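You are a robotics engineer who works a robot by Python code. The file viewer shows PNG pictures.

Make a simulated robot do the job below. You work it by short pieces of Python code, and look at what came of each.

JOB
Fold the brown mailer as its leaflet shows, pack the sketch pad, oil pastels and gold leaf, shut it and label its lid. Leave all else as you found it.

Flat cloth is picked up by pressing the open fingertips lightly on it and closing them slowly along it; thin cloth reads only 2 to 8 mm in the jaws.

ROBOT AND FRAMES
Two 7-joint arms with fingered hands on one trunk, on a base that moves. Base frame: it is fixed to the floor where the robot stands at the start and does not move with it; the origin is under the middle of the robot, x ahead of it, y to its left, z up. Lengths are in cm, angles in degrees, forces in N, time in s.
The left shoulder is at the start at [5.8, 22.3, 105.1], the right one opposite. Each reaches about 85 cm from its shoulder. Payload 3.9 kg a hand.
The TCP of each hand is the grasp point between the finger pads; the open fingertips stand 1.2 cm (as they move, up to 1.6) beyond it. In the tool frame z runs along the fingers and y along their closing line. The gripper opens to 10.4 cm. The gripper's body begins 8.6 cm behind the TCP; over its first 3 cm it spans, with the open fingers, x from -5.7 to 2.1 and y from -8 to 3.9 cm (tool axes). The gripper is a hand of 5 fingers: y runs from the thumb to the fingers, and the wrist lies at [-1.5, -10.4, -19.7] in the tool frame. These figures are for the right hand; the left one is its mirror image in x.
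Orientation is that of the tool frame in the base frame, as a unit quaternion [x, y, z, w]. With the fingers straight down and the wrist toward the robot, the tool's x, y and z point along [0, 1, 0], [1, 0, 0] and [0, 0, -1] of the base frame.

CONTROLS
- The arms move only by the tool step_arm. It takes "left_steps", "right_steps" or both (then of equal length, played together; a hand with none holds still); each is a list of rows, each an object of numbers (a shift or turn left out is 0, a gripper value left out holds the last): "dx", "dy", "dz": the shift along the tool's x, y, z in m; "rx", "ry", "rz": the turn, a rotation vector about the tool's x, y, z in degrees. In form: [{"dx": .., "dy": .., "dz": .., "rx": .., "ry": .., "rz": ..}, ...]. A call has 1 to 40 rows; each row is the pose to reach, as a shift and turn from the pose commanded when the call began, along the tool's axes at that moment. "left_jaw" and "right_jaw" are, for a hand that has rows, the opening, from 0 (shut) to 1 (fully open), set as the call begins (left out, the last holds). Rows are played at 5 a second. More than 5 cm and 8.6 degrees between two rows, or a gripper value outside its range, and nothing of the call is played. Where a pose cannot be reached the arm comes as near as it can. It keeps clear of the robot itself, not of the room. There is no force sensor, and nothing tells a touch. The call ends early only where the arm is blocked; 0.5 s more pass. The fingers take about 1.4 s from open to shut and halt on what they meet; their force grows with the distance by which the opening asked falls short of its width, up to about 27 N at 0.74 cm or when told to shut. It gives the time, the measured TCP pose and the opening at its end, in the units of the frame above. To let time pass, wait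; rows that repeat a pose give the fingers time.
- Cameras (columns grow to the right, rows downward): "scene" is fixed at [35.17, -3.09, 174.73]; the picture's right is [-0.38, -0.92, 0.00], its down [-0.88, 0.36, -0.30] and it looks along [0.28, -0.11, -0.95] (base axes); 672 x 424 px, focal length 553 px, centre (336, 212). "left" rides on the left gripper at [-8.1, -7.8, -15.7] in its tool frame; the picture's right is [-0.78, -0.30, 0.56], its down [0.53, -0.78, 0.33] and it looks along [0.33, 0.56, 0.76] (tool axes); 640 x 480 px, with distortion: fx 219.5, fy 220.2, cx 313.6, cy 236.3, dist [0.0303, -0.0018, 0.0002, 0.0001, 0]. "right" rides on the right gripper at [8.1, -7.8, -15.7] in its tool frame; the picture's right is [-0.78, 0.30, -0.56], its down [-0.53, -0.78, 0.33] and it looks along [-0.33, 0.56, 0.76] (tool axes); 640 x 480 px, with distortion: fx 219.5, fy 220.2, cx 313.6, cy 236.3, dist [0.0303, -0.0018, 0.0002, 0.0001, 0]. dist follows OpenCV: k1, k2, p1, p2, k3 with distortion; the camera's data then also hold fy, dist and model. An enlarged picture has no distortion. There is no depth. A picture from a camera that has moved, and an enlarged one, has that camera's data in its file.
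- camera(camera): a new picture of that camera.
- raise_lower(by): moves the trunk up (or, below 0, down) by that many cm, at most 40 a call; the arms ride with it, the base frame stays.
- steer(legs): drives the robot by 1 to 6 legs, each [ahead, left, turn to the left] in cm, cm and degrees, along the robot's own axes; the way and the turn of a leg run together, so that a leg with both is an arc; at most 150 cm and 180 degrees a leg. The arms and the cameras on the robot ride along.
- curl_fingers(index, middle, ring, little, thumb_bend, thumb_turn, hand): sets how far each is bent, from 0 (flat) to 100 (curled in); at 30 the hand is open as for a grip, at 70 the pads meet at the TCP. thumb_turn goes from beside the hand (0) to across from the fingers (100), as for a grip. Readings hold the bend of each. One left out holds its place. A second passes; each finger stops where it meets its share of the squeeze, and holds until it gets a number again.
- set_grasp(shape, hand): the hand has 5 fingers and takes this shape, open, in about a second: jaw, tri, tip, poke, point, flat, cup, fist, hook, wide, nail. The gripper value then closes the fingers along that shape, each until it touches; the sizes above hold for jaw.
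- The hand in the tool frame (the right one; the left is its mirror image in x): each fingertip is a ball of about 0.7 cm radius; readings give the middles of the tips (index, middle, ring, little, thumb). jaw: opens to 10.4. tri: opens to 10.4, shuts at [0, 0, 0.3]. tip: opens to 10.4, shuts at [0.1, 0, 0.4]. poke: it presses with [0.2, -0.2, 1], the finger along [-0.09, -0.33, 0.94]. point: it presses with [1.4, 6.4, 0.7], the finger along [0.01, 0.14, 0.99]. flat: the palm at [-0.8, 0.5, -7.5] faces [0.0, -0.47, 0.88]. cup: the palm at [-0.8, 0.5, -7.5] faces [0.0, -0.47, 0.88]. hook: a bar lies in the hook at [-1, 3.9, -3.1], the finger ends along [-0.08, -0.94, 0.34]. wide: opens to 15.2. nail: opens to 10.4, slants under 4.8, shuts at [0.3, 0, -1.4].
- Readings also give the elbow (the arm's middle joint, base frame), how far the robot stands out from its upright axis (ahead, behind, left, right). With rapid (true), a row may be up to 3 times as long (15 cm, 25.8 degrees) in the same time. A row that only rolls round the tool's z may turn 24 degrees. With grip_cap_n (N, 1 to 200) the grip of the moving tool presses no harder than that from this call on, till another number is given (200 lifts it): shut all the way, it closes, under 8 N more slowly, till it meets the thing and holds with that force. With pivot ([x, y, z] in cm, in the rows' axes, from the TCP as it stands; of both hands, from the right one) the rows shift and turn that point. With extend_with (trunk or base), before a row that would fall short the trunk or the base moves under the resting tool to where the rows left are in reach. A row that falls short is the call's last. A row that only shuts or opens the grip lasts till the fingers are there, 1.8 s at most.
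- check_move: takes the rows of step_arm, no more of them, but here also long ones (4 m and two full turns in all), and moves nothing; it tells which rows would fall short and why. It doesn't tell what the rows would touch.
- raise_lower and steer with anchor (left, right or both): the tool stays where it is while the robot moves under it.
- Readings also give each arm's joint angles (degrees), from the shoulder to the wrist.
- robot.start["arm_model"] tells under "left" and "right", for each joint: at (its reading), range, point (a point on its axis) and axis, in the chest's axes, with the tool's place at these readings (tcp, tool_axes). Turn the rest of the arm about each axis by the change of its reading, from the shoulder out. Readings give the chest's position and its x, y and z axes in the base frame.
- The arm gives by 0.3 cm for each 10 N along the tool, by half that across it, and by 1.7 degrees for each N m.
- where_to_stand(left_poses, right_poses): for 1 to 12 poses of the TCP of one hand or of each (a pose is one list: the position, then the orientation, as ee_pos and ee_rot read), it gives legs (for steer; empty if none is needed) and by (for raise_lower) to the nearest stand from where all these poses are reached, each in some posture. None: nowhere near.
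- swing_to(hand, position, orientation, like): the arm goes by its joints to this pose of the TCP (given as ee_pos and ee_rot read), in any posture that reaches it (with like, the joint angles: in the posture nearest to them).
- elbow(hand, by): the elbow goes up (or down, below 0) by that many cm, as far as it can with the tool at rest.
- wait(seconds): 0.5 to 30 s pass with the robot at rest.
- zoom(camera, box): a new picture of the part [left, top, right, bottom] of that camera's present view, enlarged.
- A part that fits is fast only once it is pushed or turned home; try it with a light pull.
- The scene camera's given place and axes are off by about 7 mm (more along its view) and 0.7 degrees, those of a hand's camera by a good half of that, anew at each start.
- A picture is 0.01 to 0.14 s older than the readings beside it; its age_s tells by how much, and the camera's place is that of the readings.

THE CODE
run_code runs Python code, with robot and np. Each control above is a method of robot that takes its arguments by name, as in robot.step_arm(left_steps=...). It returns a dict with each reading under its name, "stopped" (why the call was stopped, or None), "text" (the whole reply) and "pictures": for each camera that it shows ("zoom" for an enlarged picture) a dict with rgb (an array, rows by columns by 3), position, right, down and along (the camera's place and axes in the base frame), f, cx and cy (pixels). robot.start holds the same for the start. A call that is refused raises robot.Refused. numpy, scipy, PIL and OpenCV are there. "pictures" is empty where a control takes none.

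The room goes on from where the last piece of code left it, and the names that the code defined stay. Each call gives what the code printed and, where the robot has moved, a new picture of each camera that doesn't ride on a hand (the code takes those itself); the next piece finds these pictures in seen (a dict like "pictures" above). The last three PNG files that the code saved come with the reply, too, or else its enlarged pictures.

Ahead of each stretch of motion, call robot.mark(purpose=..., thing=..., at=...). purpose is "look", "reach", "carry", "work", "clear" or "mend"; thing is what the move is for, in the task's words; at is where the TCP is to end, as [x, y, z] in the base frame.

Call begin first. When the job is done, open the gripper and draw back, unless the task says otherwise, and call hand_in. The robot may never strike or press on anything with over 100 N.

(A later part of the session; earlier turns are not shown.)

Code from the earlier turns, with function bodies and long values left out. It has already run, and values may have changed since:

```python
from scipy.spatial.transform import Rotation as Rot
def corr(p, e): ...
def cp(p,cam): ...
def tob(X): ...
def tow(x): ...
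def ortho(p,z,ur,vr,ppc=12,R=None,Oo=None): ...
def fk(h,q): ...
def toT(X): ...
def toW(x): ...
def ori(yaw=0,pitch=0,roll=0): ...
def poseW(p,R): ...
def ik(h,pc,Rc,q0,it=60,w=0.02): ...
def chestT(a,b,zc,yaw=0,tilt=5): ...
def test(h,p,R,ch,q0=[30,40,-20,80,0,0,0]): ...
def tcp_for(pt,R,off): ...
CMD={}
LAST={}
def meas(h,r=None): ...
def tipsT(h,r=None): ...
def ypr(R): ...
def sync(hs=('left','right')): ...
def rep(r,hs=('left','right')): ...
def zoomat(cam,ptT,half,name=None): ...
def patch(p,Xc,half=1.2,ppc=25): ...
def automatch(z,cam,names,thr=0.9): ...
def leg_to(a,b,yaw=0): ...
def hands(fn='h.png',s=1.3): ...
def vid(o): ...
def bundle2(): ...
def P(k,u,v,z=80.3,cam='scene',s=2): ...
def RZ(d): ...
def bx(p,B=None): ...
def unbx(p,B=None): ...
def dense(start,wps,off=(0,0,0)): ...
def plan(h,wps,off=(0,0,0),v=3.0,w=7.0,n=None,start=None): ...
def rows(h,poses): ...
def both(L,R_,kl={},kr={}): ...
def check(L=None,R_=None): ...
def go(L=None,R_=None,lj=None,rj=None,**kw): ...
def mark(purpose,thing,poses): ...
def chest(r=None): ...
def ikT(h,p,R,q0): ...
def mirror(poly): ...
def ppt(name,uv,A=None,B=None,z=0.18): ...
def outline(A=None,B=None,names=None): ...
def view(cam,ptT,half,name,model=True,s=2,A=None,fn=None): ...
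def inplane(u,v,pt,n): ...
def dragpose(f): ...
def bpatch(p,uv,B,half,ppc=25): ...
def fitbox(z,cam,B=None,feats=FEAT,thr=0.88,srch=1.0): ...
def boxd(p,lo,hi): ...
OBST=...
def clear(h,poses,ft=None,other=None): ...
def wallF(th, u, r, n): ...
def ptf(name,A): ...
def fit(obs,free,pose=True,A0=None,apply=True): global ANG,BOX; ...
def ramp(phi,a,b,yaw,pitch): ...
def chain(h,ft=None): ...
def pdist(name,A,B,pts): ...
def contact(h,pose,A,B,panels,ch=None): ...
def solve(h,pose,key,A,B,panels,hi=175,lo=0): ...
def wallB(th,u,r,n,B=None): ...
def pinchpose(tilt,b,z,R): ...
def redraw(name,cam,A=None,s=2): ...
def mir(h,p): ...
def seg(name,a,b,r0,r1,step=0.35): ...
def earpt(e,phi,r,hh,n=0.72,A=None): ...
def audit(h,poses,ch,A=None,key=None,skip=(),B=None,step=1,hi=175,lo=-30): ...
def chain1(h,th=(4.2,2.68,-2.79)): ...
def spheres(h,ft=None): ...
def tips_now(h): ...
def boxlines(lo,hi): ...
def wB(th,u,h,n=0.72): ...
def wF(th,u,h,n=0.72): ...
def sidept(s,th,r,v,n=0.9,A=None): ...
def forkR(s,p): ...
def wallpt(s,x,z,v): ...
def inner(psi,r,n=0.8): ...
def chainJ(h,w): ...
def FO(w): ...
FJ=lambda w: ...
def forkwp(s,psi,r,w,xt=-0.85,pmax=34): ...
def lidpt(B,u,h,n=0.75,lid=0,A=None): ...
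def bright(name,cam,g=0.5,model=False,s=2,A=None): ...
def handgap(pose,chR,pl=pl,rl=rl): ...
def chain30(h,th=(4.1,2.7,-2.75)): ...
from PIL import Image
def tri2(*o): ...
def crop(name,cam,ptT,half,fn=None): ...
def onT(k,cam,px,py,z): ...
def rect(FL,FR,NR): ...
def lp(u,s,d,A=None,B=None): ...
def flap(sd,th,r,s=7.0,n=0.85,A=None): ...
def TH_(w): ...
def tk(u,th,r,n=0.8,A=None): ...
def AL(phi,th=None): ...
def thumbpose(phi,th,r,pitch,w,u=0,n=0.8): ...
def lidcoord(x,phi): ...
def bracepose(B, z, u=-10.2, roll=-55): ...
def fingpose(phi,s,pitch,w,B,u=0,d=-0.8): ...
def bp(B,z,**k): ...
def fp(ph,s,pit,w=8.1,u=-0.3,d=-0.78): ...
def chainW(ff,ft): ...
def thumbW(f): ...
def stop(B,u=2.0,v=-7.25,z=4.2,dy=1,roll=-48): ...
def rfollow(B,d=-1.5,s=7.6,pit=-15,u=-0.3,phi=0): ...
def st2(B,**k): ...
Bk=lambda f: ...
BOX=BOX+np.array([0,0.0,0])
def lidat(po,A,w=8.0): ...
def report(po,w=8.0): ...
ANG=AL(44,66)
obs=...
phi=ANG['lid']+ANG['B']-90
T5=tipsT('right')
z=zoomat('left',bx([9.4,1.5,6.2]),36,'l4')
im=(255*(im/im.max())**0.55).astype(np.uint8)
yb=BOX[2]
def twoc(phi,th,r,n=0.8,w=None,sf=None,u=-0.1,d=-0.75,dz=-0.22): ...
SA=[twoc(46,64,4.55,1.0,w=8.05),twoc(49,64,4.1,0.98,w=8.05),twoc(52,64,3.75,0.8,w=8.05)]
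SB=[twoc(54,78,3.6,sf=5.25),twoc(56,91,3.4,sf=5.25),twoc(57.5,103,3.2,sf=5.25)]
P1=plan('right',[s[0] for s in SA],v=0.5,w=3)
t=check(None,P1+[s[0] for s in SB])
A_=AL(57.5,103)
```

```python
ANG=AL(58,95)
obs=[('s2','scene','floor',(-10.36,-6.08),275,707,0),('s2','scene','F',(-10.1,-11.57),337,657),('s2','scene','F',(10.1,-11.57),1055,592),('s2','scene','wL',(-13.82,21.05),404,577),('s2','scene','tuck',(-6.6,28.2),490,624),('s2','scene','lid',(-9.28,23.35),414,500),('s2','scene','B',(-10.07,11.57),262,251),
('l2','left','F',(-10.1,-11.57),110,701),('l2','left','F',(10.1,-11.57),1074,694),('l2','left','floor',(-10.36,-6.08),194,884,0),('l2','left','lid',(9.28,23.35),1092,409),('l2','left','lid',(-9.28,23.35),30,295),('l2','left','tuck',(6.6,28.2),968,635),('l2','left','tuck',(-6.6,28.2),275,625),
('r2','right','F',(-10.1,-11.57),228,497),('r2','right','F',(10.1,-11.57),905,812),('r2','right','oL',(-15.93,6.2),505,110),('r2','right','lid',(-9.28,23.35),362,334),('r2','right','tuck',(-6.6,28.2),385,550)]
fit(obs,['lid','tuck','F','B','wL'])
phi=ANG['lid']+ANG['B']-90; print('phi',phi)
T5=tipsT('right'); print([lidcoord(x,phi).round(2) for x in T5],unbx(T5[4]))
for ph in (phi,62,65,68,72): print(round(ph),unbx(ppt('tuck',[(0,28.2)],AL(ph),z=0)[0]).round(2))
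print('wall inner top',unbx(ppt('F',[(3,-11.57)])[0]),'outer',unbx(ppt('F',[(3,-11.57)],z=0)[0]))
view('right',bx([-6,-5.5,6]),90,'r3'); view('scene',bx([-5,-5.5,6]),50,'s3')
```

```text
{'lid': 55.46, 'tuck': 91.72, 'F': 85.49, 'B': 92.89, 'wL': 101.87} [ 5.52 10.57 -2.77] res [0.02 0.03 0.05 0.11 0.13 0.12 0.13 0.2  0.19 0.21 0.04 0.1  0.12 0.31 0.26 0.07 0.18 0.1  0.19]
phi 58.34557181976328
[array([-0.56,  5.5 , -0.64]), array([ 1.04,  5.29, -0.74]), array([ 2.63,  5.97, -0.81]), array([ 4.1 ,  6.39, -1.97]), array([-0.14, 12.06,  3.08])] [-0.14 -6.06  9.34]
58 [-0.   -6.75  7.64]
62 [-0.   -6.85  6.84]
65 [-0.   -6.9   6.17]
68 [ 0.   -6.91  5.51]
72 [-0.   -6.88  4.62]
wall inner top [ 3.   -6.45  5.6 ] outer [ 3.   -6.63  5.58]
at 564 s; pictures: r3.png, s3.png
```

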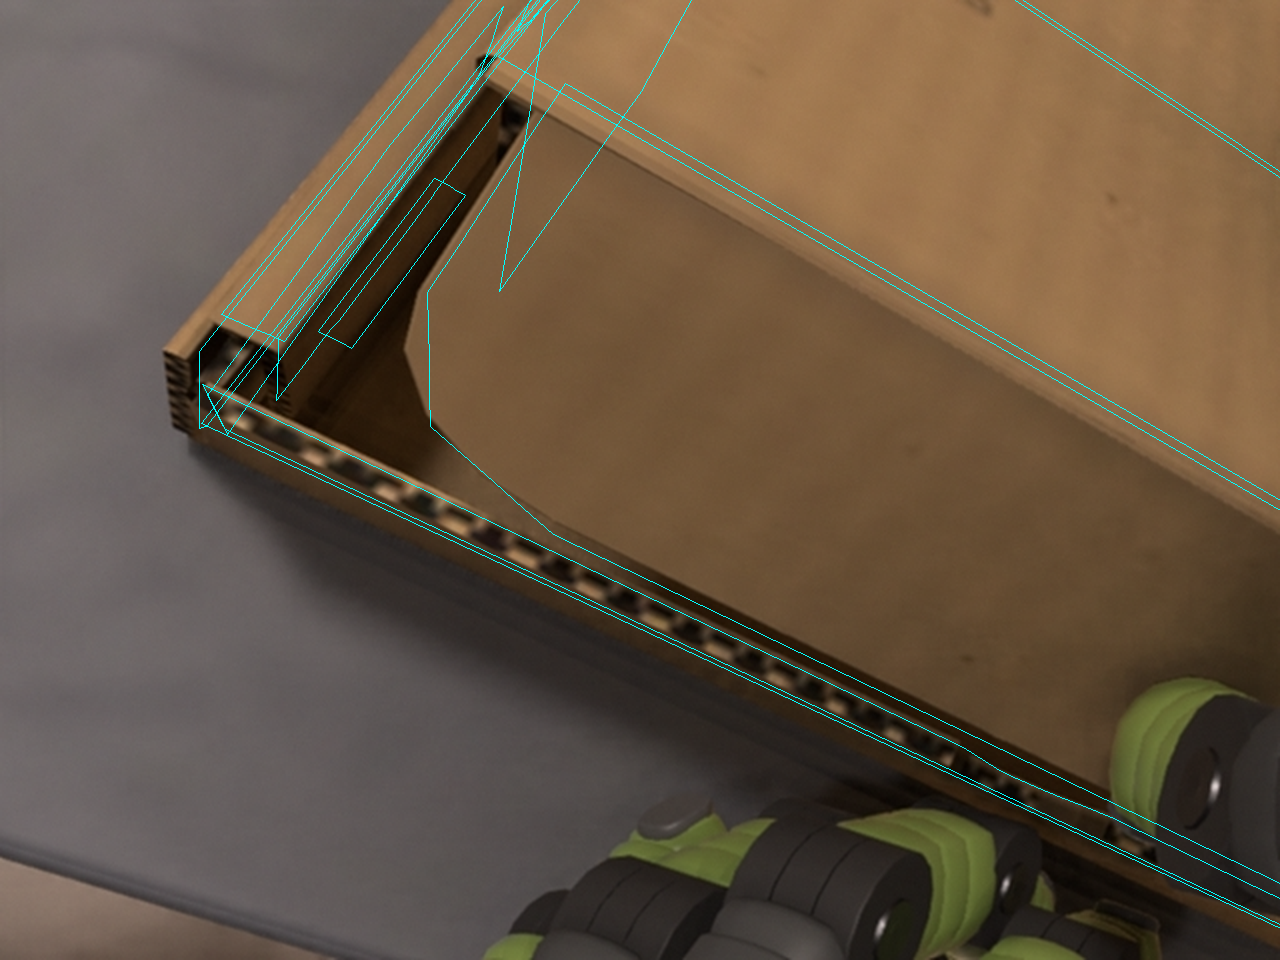

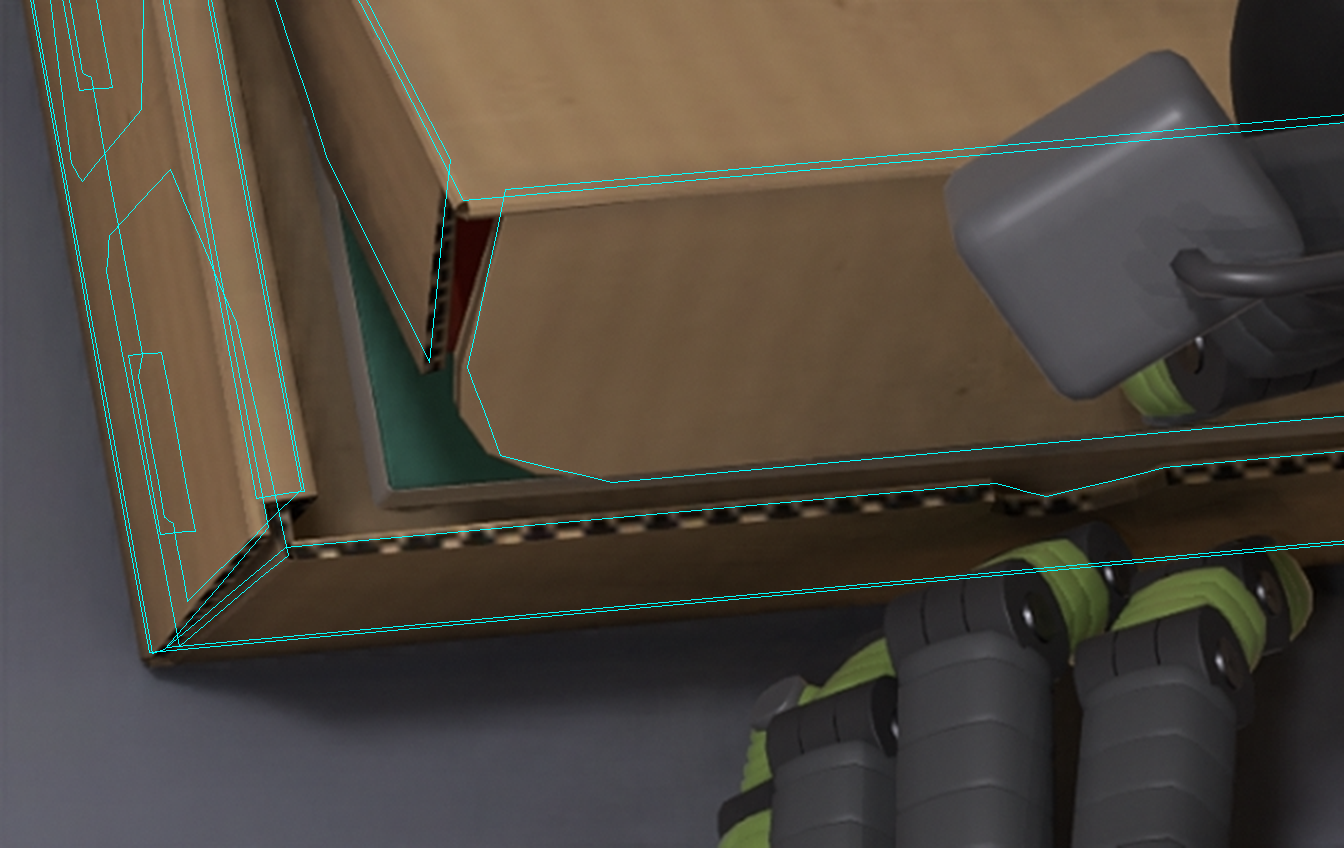

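```python
yb=BOX[2]; du=bx([1,0,0])-bx([0,0,0]); dv=bx([0,1,0])-bx([0,0,0])
def about(pose,c,ang):
    Q=Rot.from_rotvec(du*np.radians(ang)).as_matrix(); return c+Q@(pose[0]-c),Q@pose[1]
H0=lp(0,0,0); p,R=CMD['right']
p2=p+R@np.array([0,0.36,0]); Fp=p2+R@FO(5.5)
q0=about((p2,R),Fp,2.6)
PR=[q0,about(q0,H0,1.5),about(q0,H0,3.5),about(q0,H0,4.5)]
pl_,Rl_=CMD['left']
PL=plan('left',[(pl_-3.0*dv-0.6*du,Rl_)],n=4)
t=check(PL,PR)
if 'every row' in t:
    go(PL,PR,rj=5.45/10.4)
    A_=AL(63,102); print(LAST['r']['right_fingertips'])
    view('scene',bx([-3,-4,6]),70,'s2',A=A_); view('left',bx([0,-3,7]),130,'l2',A=A_); view('right',bx([-4,-5,6]),130,'r2',A=A_)
```

```text
4 rows: every row is in reach
left fingertips at the last pose, as now bent (base frame): [[44.6, -48.8, 84.3], [44.9, -47.9, 82.9], [45.4, -46.6, 81.9], [45.5, -43.8, 82.0], [28.9, -43.7, 83.9]]
right fingertips at the last pose, as now bent (base frame): [[57.2, -50.1, 88.6], [56.9, -51.8, 88.7], [55.9, -53.1, 89.0], [55.5, -54.6, 90.2], [49.9, -48.4, 88.0]]
t 565.0
left [ 7.25 -8.52  2.67] [ -1.9  -0.1 -48.1] w 15.18 err [-0.15 -0.13 -0.04] 0.4deg q [ 17.  26. -61. 126.   1. -56.  90.] elb [-36. -29.   7.]
right [5.41 8.34 8.93] [-3.   6.1  0.2] w 5.56 err [ 0.09 -0.11  0.42] 0.2deg q [ 72.  30. -83. 113.  29. -88.  83.] elb [ 36. -11.  26.]
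[[0.63, 3.51, 0.36], [-1.14, 3.72, 0.36], [-2.81, 3.14, -0.04], [-4.34, 3.28, -1.17], [0.03, -3.48, 0.32]]
at 565 s; pictures: scene, s2.png, l2.png, r2.png
```

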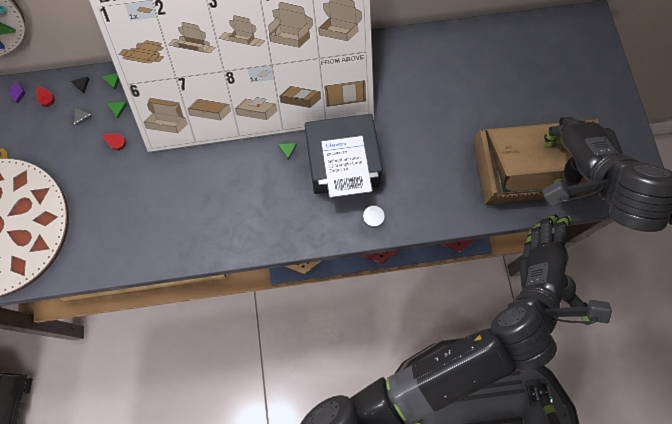

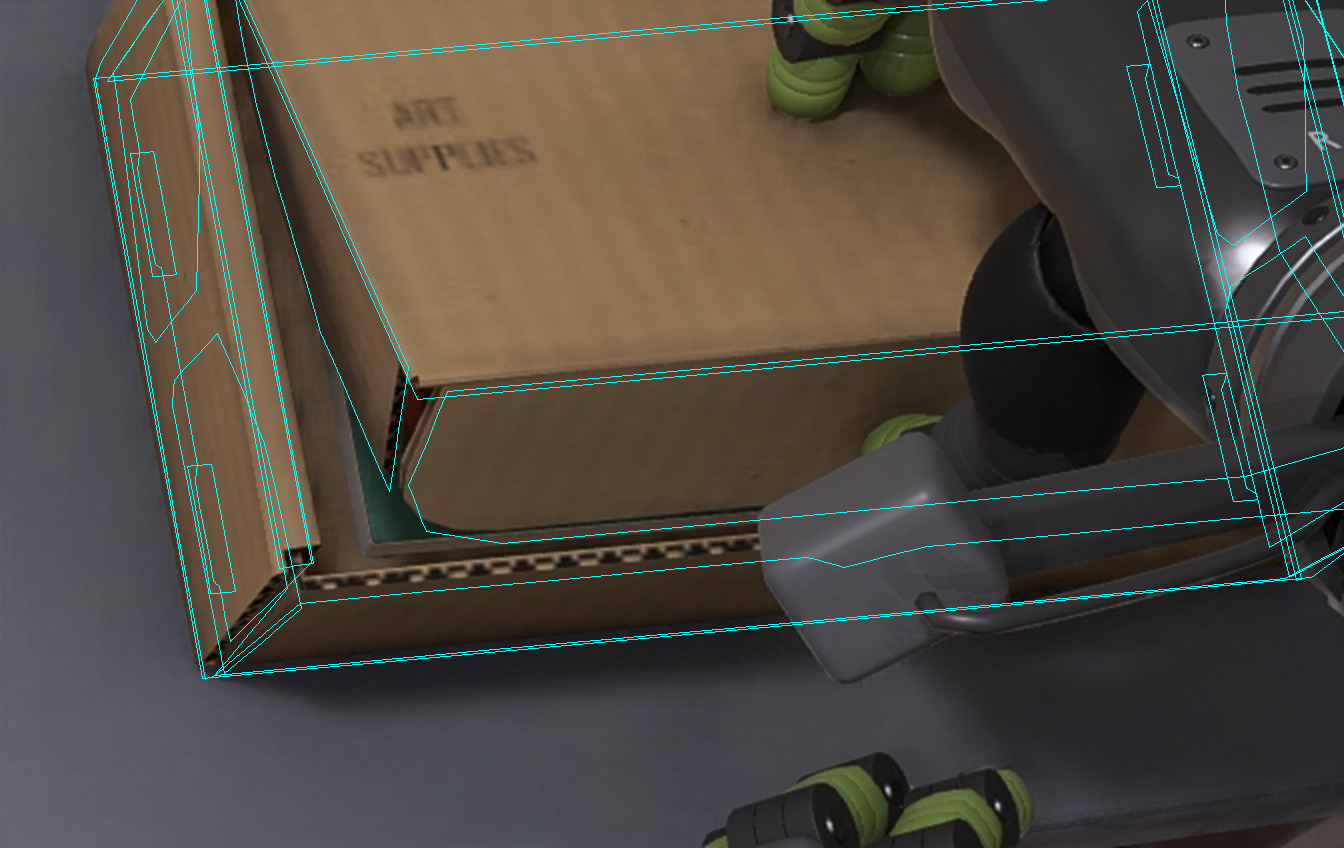

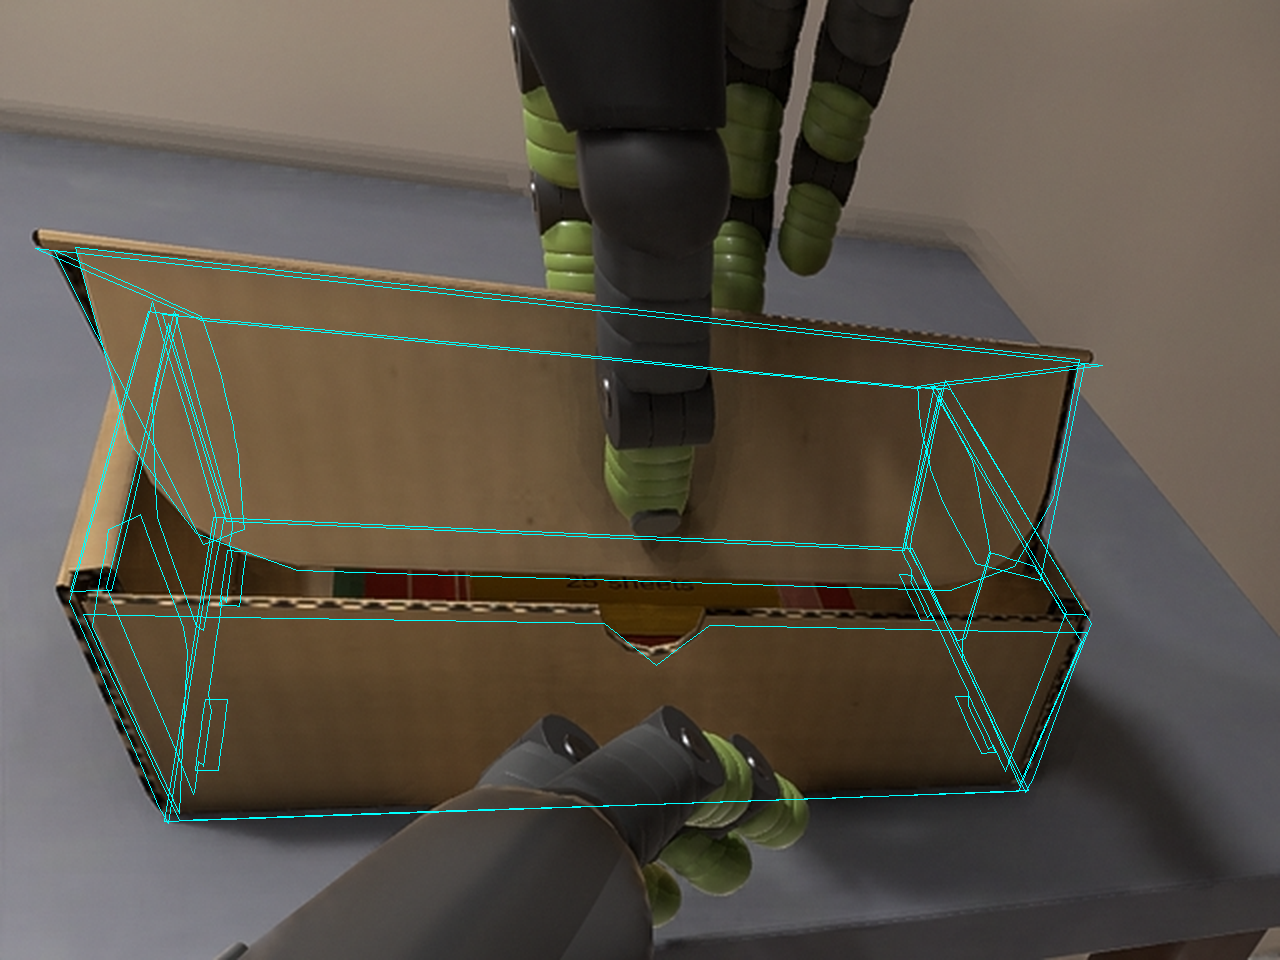

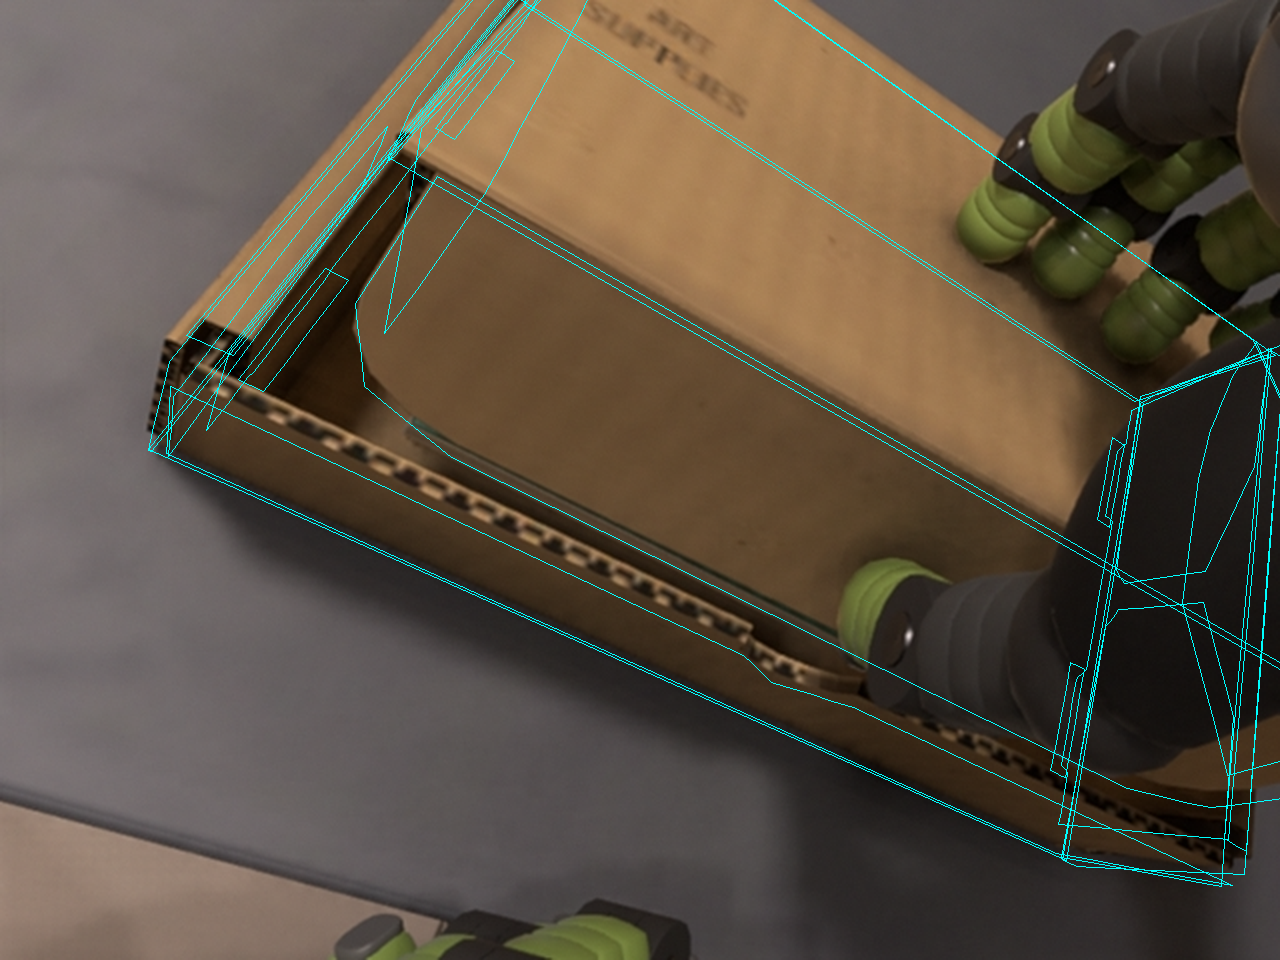

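```python
ANG=AL(63,102)
obs=[('s2','scene','floor',(-10.36,-6.08),200,668,0),('s2','scene','F',(-10.1,-11.57),298,582),('s2','scene','wL',(-13.82,21.05),390,474),('s2','scene','tuck',(-6.6,28.2),490,531),('s2','scene','lid',(-9.28,23.35),415,383),
('l2','left','F',(-10.1,-11.57),92,596),('l2','left','F',(10.1,-11.57),1084,617),('l2','left','floor',(-10.36,-6.08),163,812,0),('l2','left','lid',(9.28,23.35),1088,359),('l2','left','lid',(-9.28,23.35),38,241),('l2','left','tuck',(6.6,28.2),950,586),('l2','left','tuck',(-6.6,28.2),295,567),('l2','left','floor',(10.36,-6.08),1022,786,0),
('r2','right','F',(-10.1,-11.57),190,362),('r2','right','F',(10.1,-11.57),1240,850),('r2','right','lid',(-9.28,23.35),403,142),('r2','right','tuck',(-6.6,28.2),445,442),('r2','right','floor',(-10.36,-6.08),150,432,0)]
fit(obs,['lid','tuck','F','B','tip','dz'],apply=False)
fit(obs,['lid','tuck','F','B'])
phi=ANG['lid']+ANG['B']-90; print('phi',phi)
T5=tipsT('right'); print([lidcoord(x,phi).round(2) for x in T5],unbx(T5[4]))
for ph in (phi,65,68,72): print(round(ph),unbx(ppt('tuck',[(0,28.2)],AL(ph),z=0)[0]).round(2))
print('wall inner top',unbx(ppt('F',[(3,-11.57)])[0]),'outer',unbx(ppt('F',[(3,-11.57)],z=0)[0]))
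print(tri2(('l2','left',295,567),('r2','right',445,442),('s2','scene',490,531)),tri2(('l2','left',92,596),('r2','right',190,362),('s2','scene',298,582)))
```

```text
{'lid': 60.91, 'tuck': 100.24, 'F': 86.11, 'B': 92.93, 'tip': -0.85, 'dz': 0.03} [ 5.47 10.87 -2.42] res [0.03 0.03 0.12 0.16 0.07 0.17 0.11 0.1  0.1  0.05 0.11 0.04 0.07 0.04 0.12 0.05 0.18 0.14]
{'lid': 60.96, 'tuck': 100.05, 'F': 87.03, 'B': 92.34} [ 5.48 10.92 -2.36] res [0.06 0.05 0.11 0.17 0.06 0.14 0.16 0.18 0.11 0.05 0.1  0.05 0.03 0.05 0.1  0.04 0.19 0.17]
phi 63.3052026523624
[array([-0.56,  5.88, -0.76]), array([ 1.21,  5.72, -0.86]), array([ 2.88,  6.43, -0.86]), array([ 4.41,  6.94, -1.88]), array([-0.03, 11.78,  3.  ])] [-0.03 -6.    8.24]
63 [-0.   -6.17  6.28]
65 [-0.   -6.19  5.93]
68 [ 0.   -6.19  5.3 ]
72 [-0.   -6.14  4.46]
wall inner top [ 3.   -6.3   5.61] outer [ 3.   -6.48  5.6 ]
(array([-1.47,  5.25,  6.14]), np.float64(0.07)) (array([-4.82,  4.99,  5.69]), np.float64(0.09))
at 565 s; pictures: none, as the robot has not moved
```

```python
yb=BOX[2]; du=bx([1,0,0])-bx([0,0,0]); dv=bx([0,1,0])-bx([0,0,0])
H0=lp(0,0,0); p,R=CMD['right']
p2=p+R@np.array([0,0.18,0]); Fp=p2+R@FO(5.1)
q0=about((p2,R),Fp,0.8)
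PR=[q0]+[about(q0,H0,a) for a in (1.5,4,6.5,9,10.5)]
print(unbx(PR[-1][0]+PR[-1][1]@TH_(5.3)),ypr(PR[-1][1]))
t=check(None,PR)
if 'every row' in t:
    go(None,PR,rj=5.1/10.4)
    A_=AL(74,103); print(LAST['r']['right_fingertips'],unbx(tipsT('right')[4]))
    view('scene',bx([-3,-2,6]),90,'s2',A=A_); view('left',bx([0,-3,6]),130,'l2',A=A_); view('right',bx([-3,-5,6]),150,'r2',A=A_)
```

```text
[-0.09 -5.87  5.6 ] [-2.91 17.38  0.12]
6 rows: every row is in reach
right fingertips at the last pose, as now bent (base frame): [[56.7, -49.9, 87.7], [56.4, -51.6, 87.8], [55.3, -53.0, 88.0], [54.6, -54.4, 89.2], [50.2, -48.5, 85.8]]
t 566.7
left [ 7.25 -8.54  2.72] [ -2.   -0.1 -48.1] w 15.18 err [-0.16 -0.15  0.01] 0.3deg q [ 18.  26. -61. 126.   2. -56.  90.] elb [-36. -29.   7.]
right [5.2  8.18 7.21] [-2.8 17.4  0.2] w 5.35 err [-0.11 -0.06  0.26] 0.1deg q [ 69.  30. -90. 117.  12. -89.  91.] elb [ 36. -11.  24.]
[[0.58, 3.3, 0.43], [-1.15, 3.56, 0.41], [-2.77, 3.04, 0.02], [-4.34, 3.28, -1.17], [0.07, -3.38, 0.32]] [-0.26 -5.87  5.89]
at 567 s; pictures: scene, s2.png, l2.png, r2.png
```

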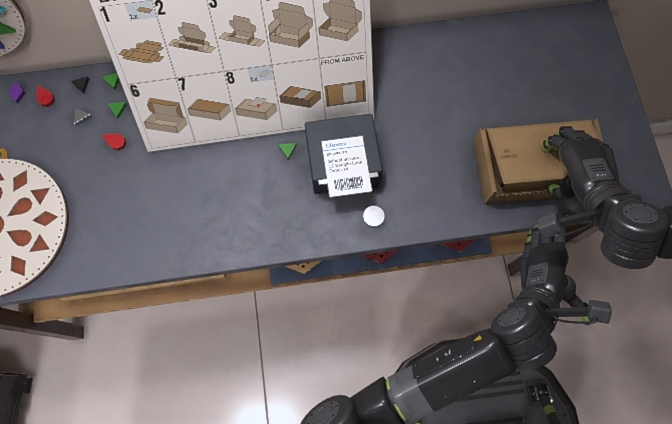

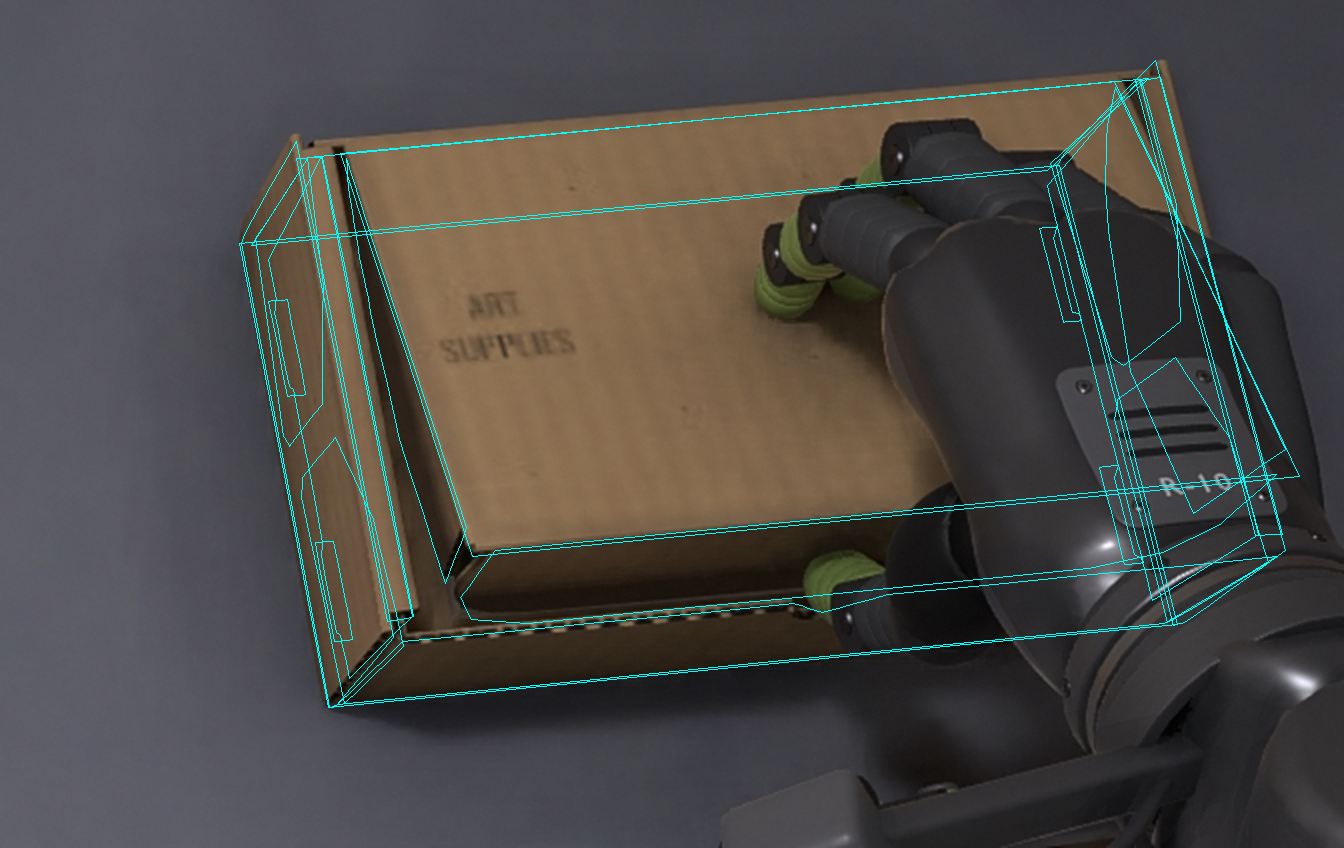

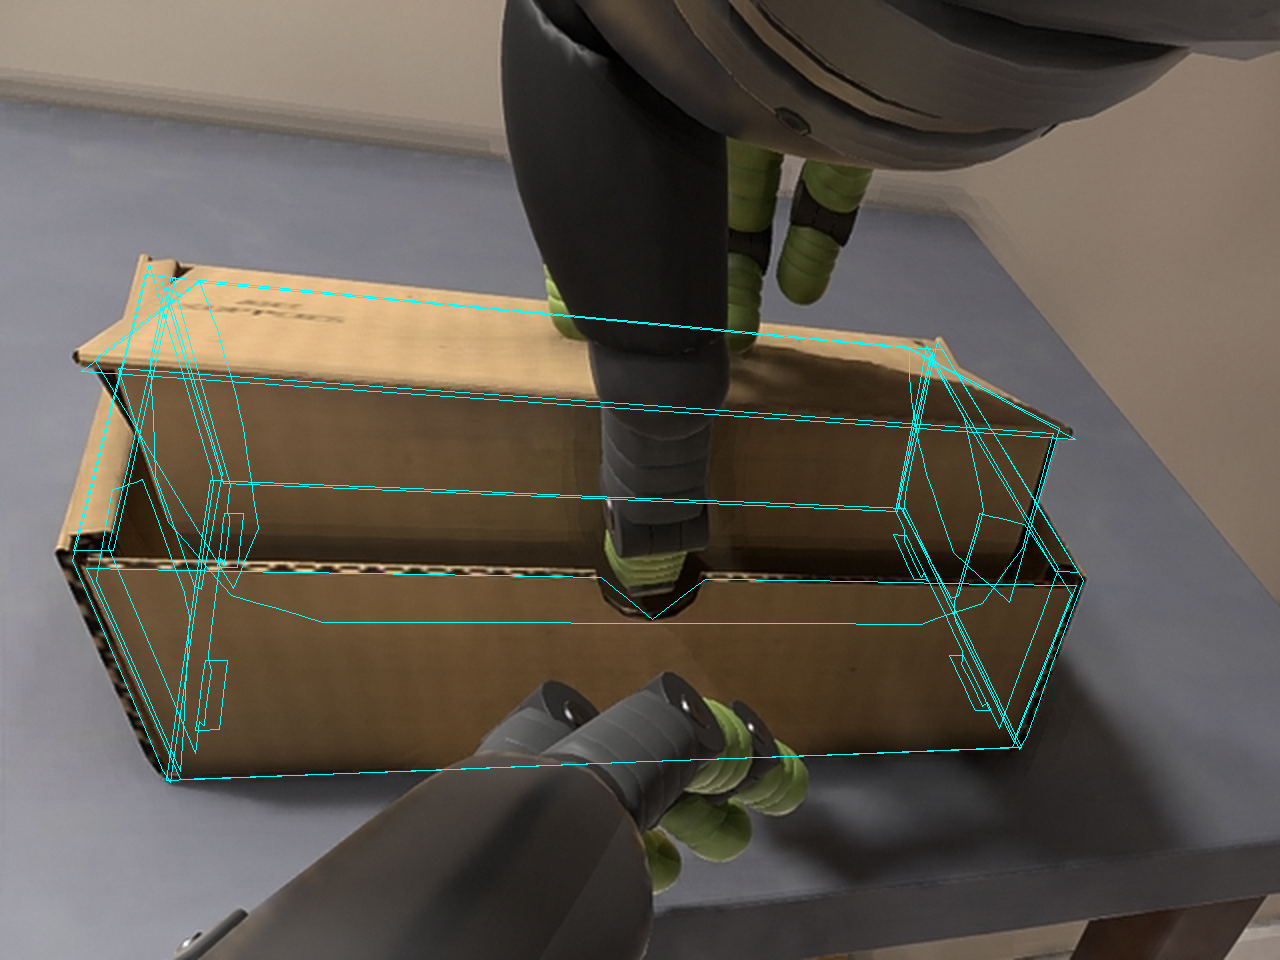

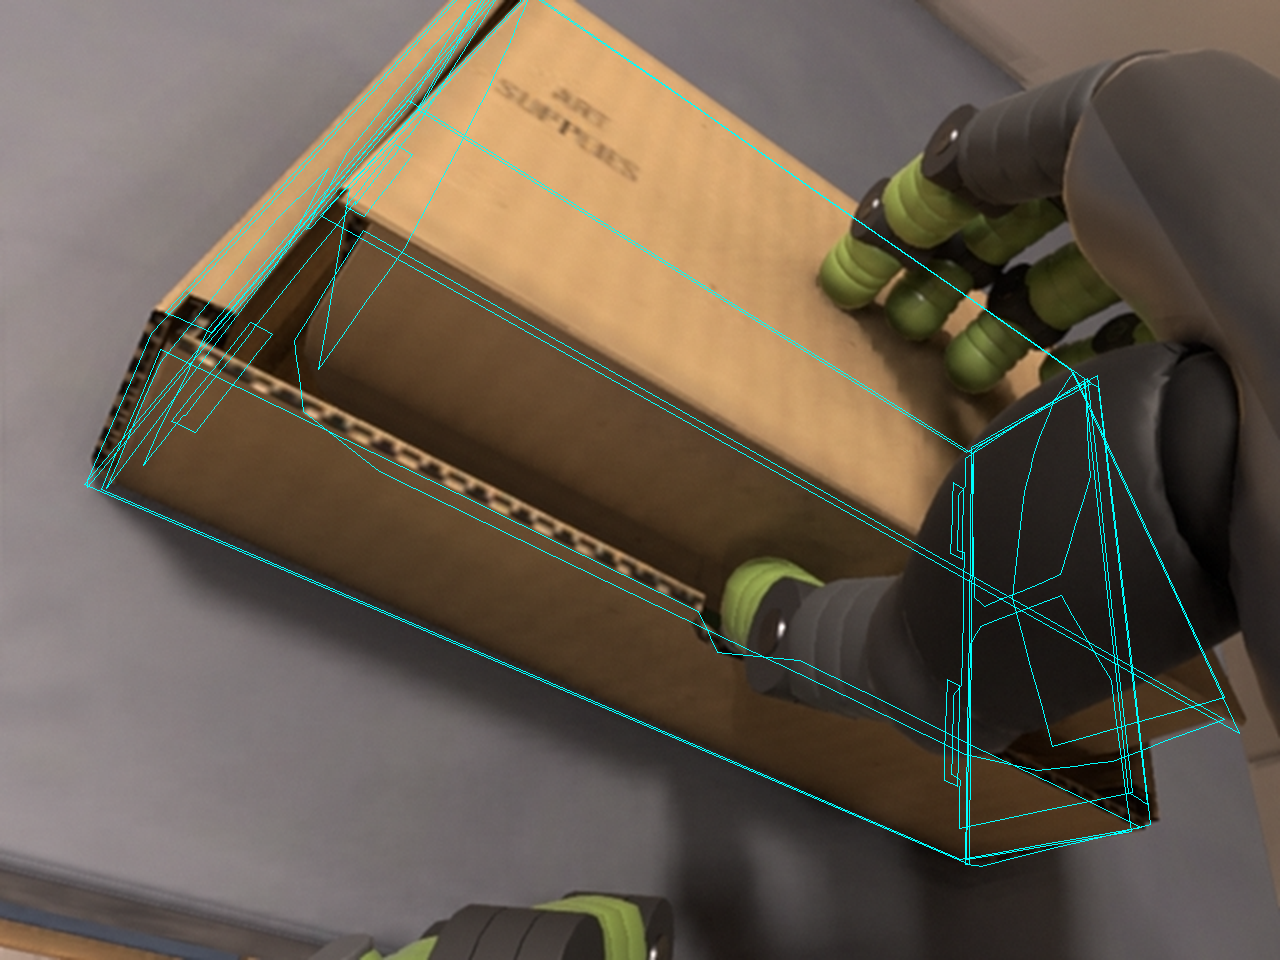

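```python
ANG['B']=90.5
F0=tipsT('right')[:2].mean(0); print(unbx(F0),lidcoord(F0,73.5))
w2=7.4; f0=unbx(F0)
def fpz(v,z,pit,u=0.0):
    R=ori(yb,pit); return tcp_for(bx([u,v,z]),R,FO(w2)),R
v0=f0[1]
PR=[fpz(v0+0.15,f0[2]-0.3,10),fpz(v0,f0[2]-0.5,3),fpz(v0-0.1,f0[2]-0.85,-3),fpz(v0-0.2,6.85,-8),fpz(v0-0.3,6.5,-10),fpz(v0-0.35,6.25,-10),fpz(v0-0.35,6.15,-10)]
print([unbx(p+R@TH_(w2)).round(1) for p,R in PR])
t=check(None,PR)
if 'every row' in t:
    mark('work','lid of the brown mailer (press it shut)',PR)
    go(None,PR,rj=w2/10.4)
    A_=AL(90,88); print(np.array([unbx(x) for x in tipsT('right')]).round(2))
    view('scene',bx([-3,0,6]),90,'s2',A=A_); view('left',bx([0,-3,5]),130,'l2',A=A_); view('right',bx([-3,-3,6]),170,'r2',A=A_)
```

```text
[0.15 0.65 7.83] [ 0.15  5.79 -0.58]
[array([ 0., -8.,  6.]), array([ 0. , -8.3,  6.9]), array([-0. , -8.4,  7.5]), array([ 0. , -8.4,  8.1]), array([ 0. , -8.4,  8.1]), array([ 0. , -8.5,  7.8]), array([ 0. , -8.5,  7.7])]
7 rows: every row is in reach
right fingertips at the last pose, as now bent (base frame): [[55.2, -49.5, 86.4], [55.0, -51.2, 86.4], [54.0, -52.6, 86.9], [54.0, -54.3, 88.0], [48.7, -48.2, 87.7]]
t 568.5
left [ 7.25 -8.52  2.7 ] [ -1.9  -0.1 -48.1] w 15.18 err [-0.15 -0.13 -0.01] 0.4deg q [ 17.  26. -61. 126.   2. -56.  90.] elb [-36. -29.   7.]
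right [5.39 6.83 7.58] [ -2.2 -10.3   0. ] w 7.43 err [ 0.07 -0.1   0.31] 0.3deg q [ 73.  28. -80. 105.  48. -88.  76.] elb [ 35. -10.  27.]
[[-0.58  0.27  6.38]
 [ 1.27  0.45  6.42]
 [ 2.7   0.26  6.86]
 [ 4.31  0.68  8.13]
 [ 0.04 -8.56  8.12]]
at 569 s; pictures: scene, s2.png, l2.png, r2.png
```

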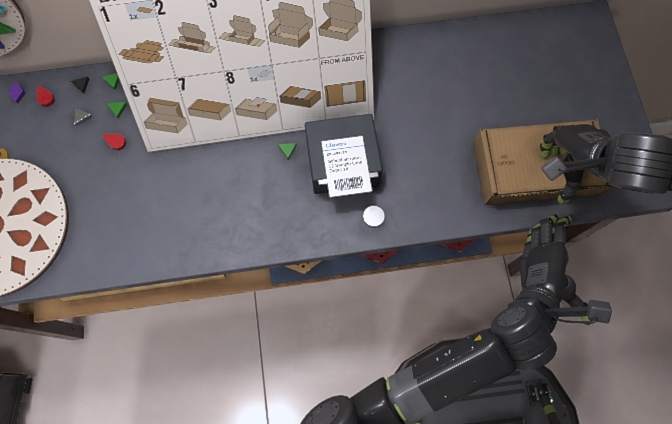

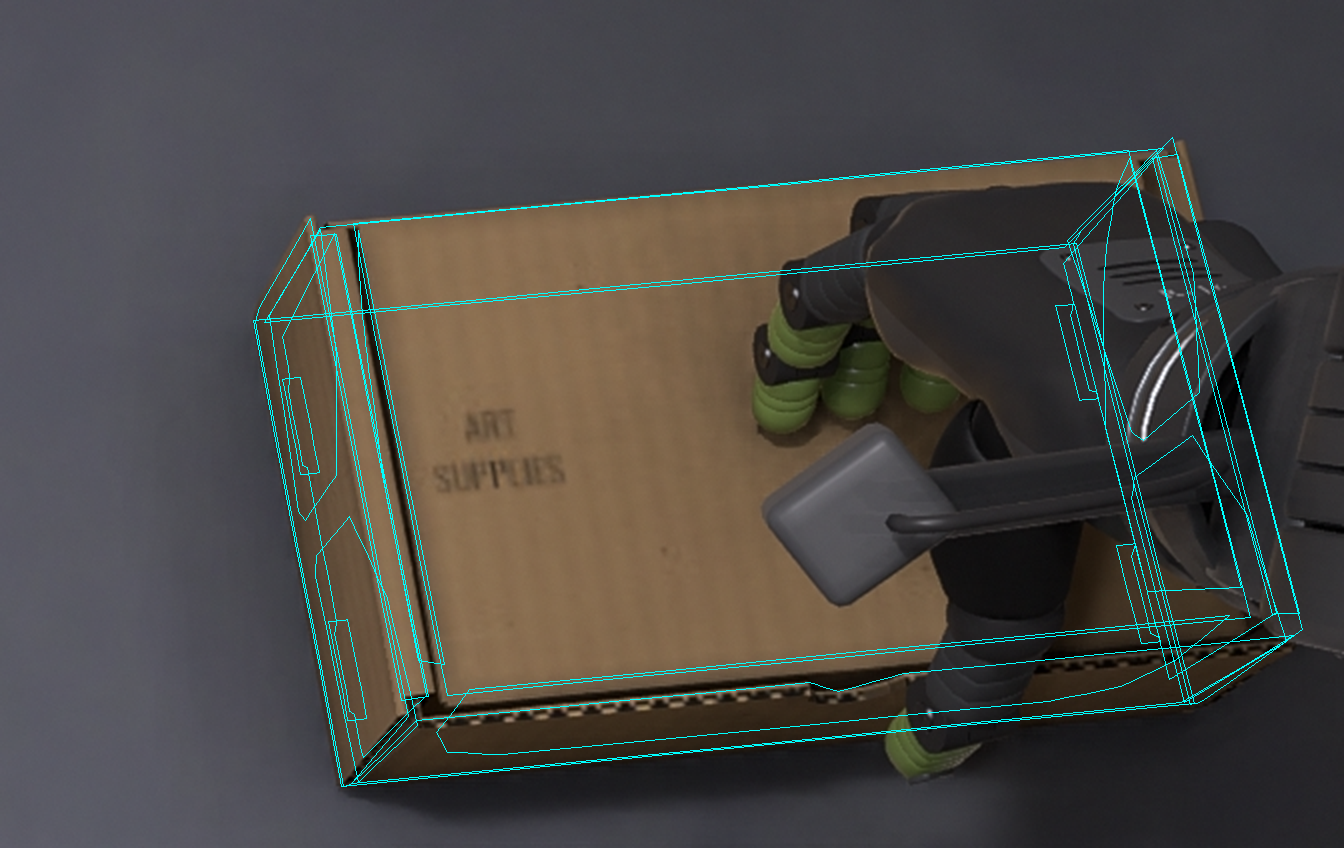

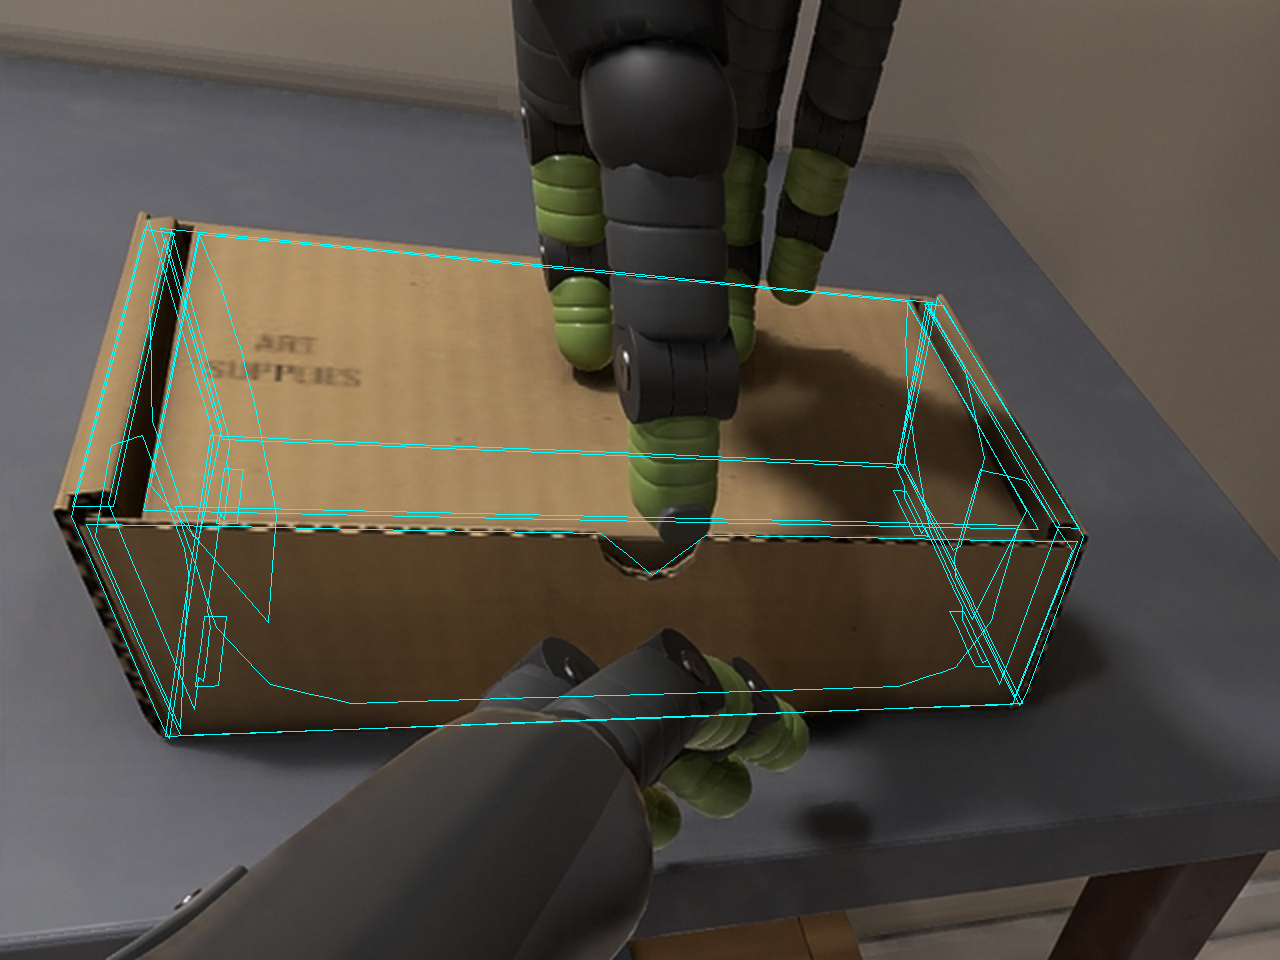

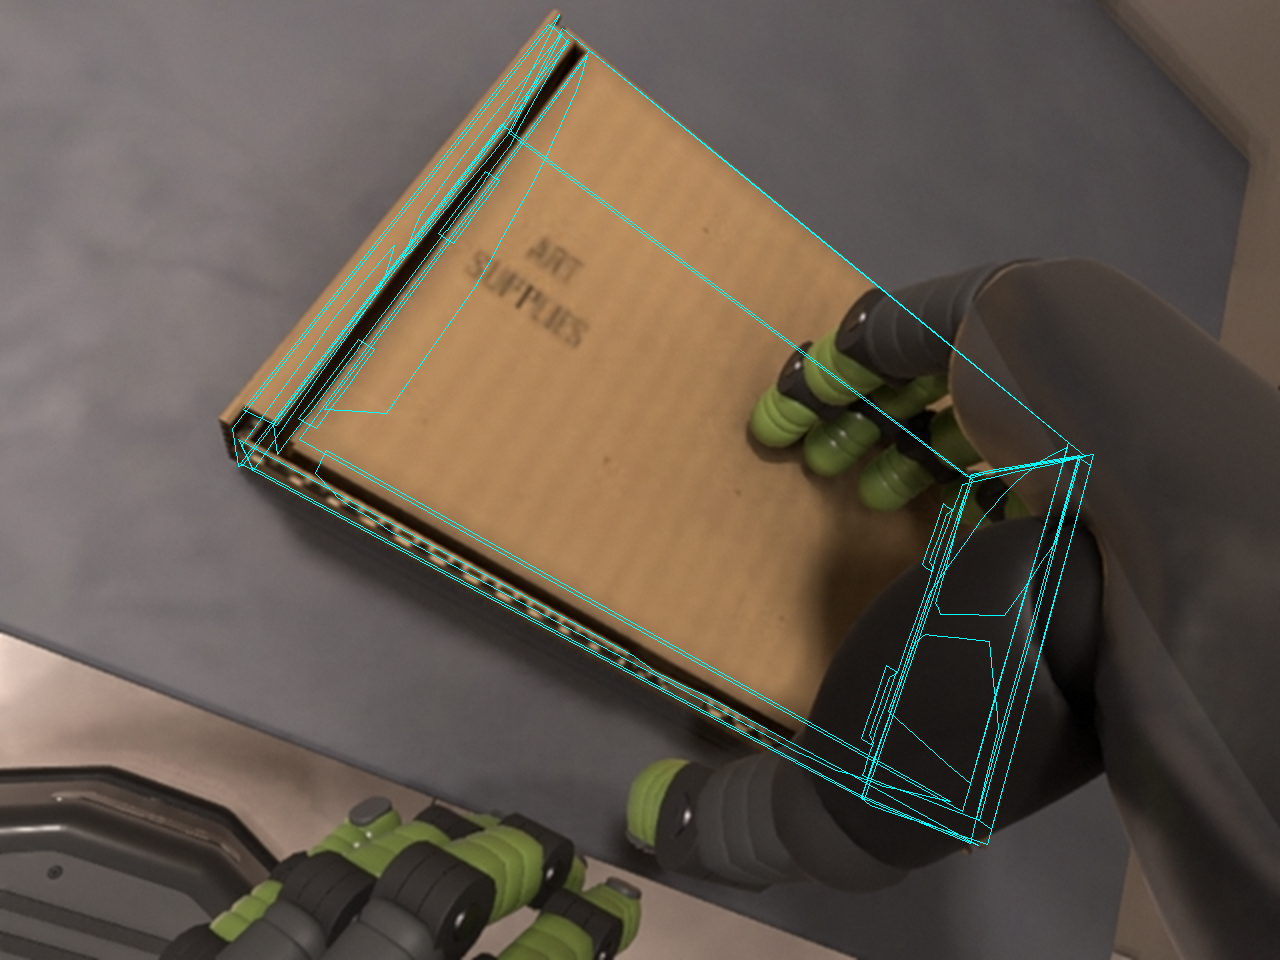

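```python
print(OBST)
am=robot.start['arm_model']['left']
print(am if not isinstance(am,dict) else {k:(v if k!='joints' else [j['range'] for j in v]) for k,v in am.items()})
crop('s4','scene',np.array([-29,12,7.5]),50)
z=robot.zoom(camera='scene',box=[225,55,385,135])['pictures']['zoom']; Image.fromarray(z['rgb']).resize((z['rgb'].shape[1]*2,z['rgb'].shape[0]*2),Image.LANCZOS).save('leaf.png')
r=robot.camera(camera='left'); Image.fromarray(r['pictures']['left']['rgb']).resize((1280,960)).save('lfull.png')
```

```text
{'table': ([-130, 0.1, -3], [28.9, 43.5, 0]), 'printer': ([-35, 11.3, 0], [-23, 23.6, 7.5]), 'label': ([-32.8, 8.2, 7.3], [-25.4, 12, 7.5]), 'wall': ([-200, 43.5, -80], [200, 60, 100]), 'disc': ([-27, 4, 0], [-22.8, 8.2, 1.5])}
{'at': [68.1, 8.3, -26.7, 92.72, 17.43, -108.09, 28.34], 'range': [[-66.0, 170.0], [-23.0, 147.0], [-147.0, 147.0], [2.0, 144.0], [-164.0, 164.0], [-115.0, 115.0], [-172.0, 172.0]], 'point': [[3.83, 15.49, 0.02], [3.84, 22.44, 0.01], [12.87, 23.85, -3.6], [34.72, 26.26, -10.42], [39.96, 22.15, -3.12], [47.11, 12.9, 13.79], [51.11, 12.89, 10.02]], 'axis': [[-0.0002, -1.0, 0.0013], [0.3715, 0.0011, 0.9284], [-0.9187, -0.1437, 0.3678], [-0.0474, -0.8846, -0.464], [-0.3479, 0.45, -0.8225], [-0.3257, -0.8807, -0.3441], [-0.7277, 0.0011, 0.6859]], 'slides': [False, False, False, False, False, False, False], 'tcp': [60.73, 11.37, -3.89], 'tool_axes': [[0.0001, 1.0, -0.0016], [0.9857, 0.0002, 0.1683], [0.1683, -0.0016, -0.9857]]}
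at 569 s; pictures: s4.png, leaf.png, lfull.png
```

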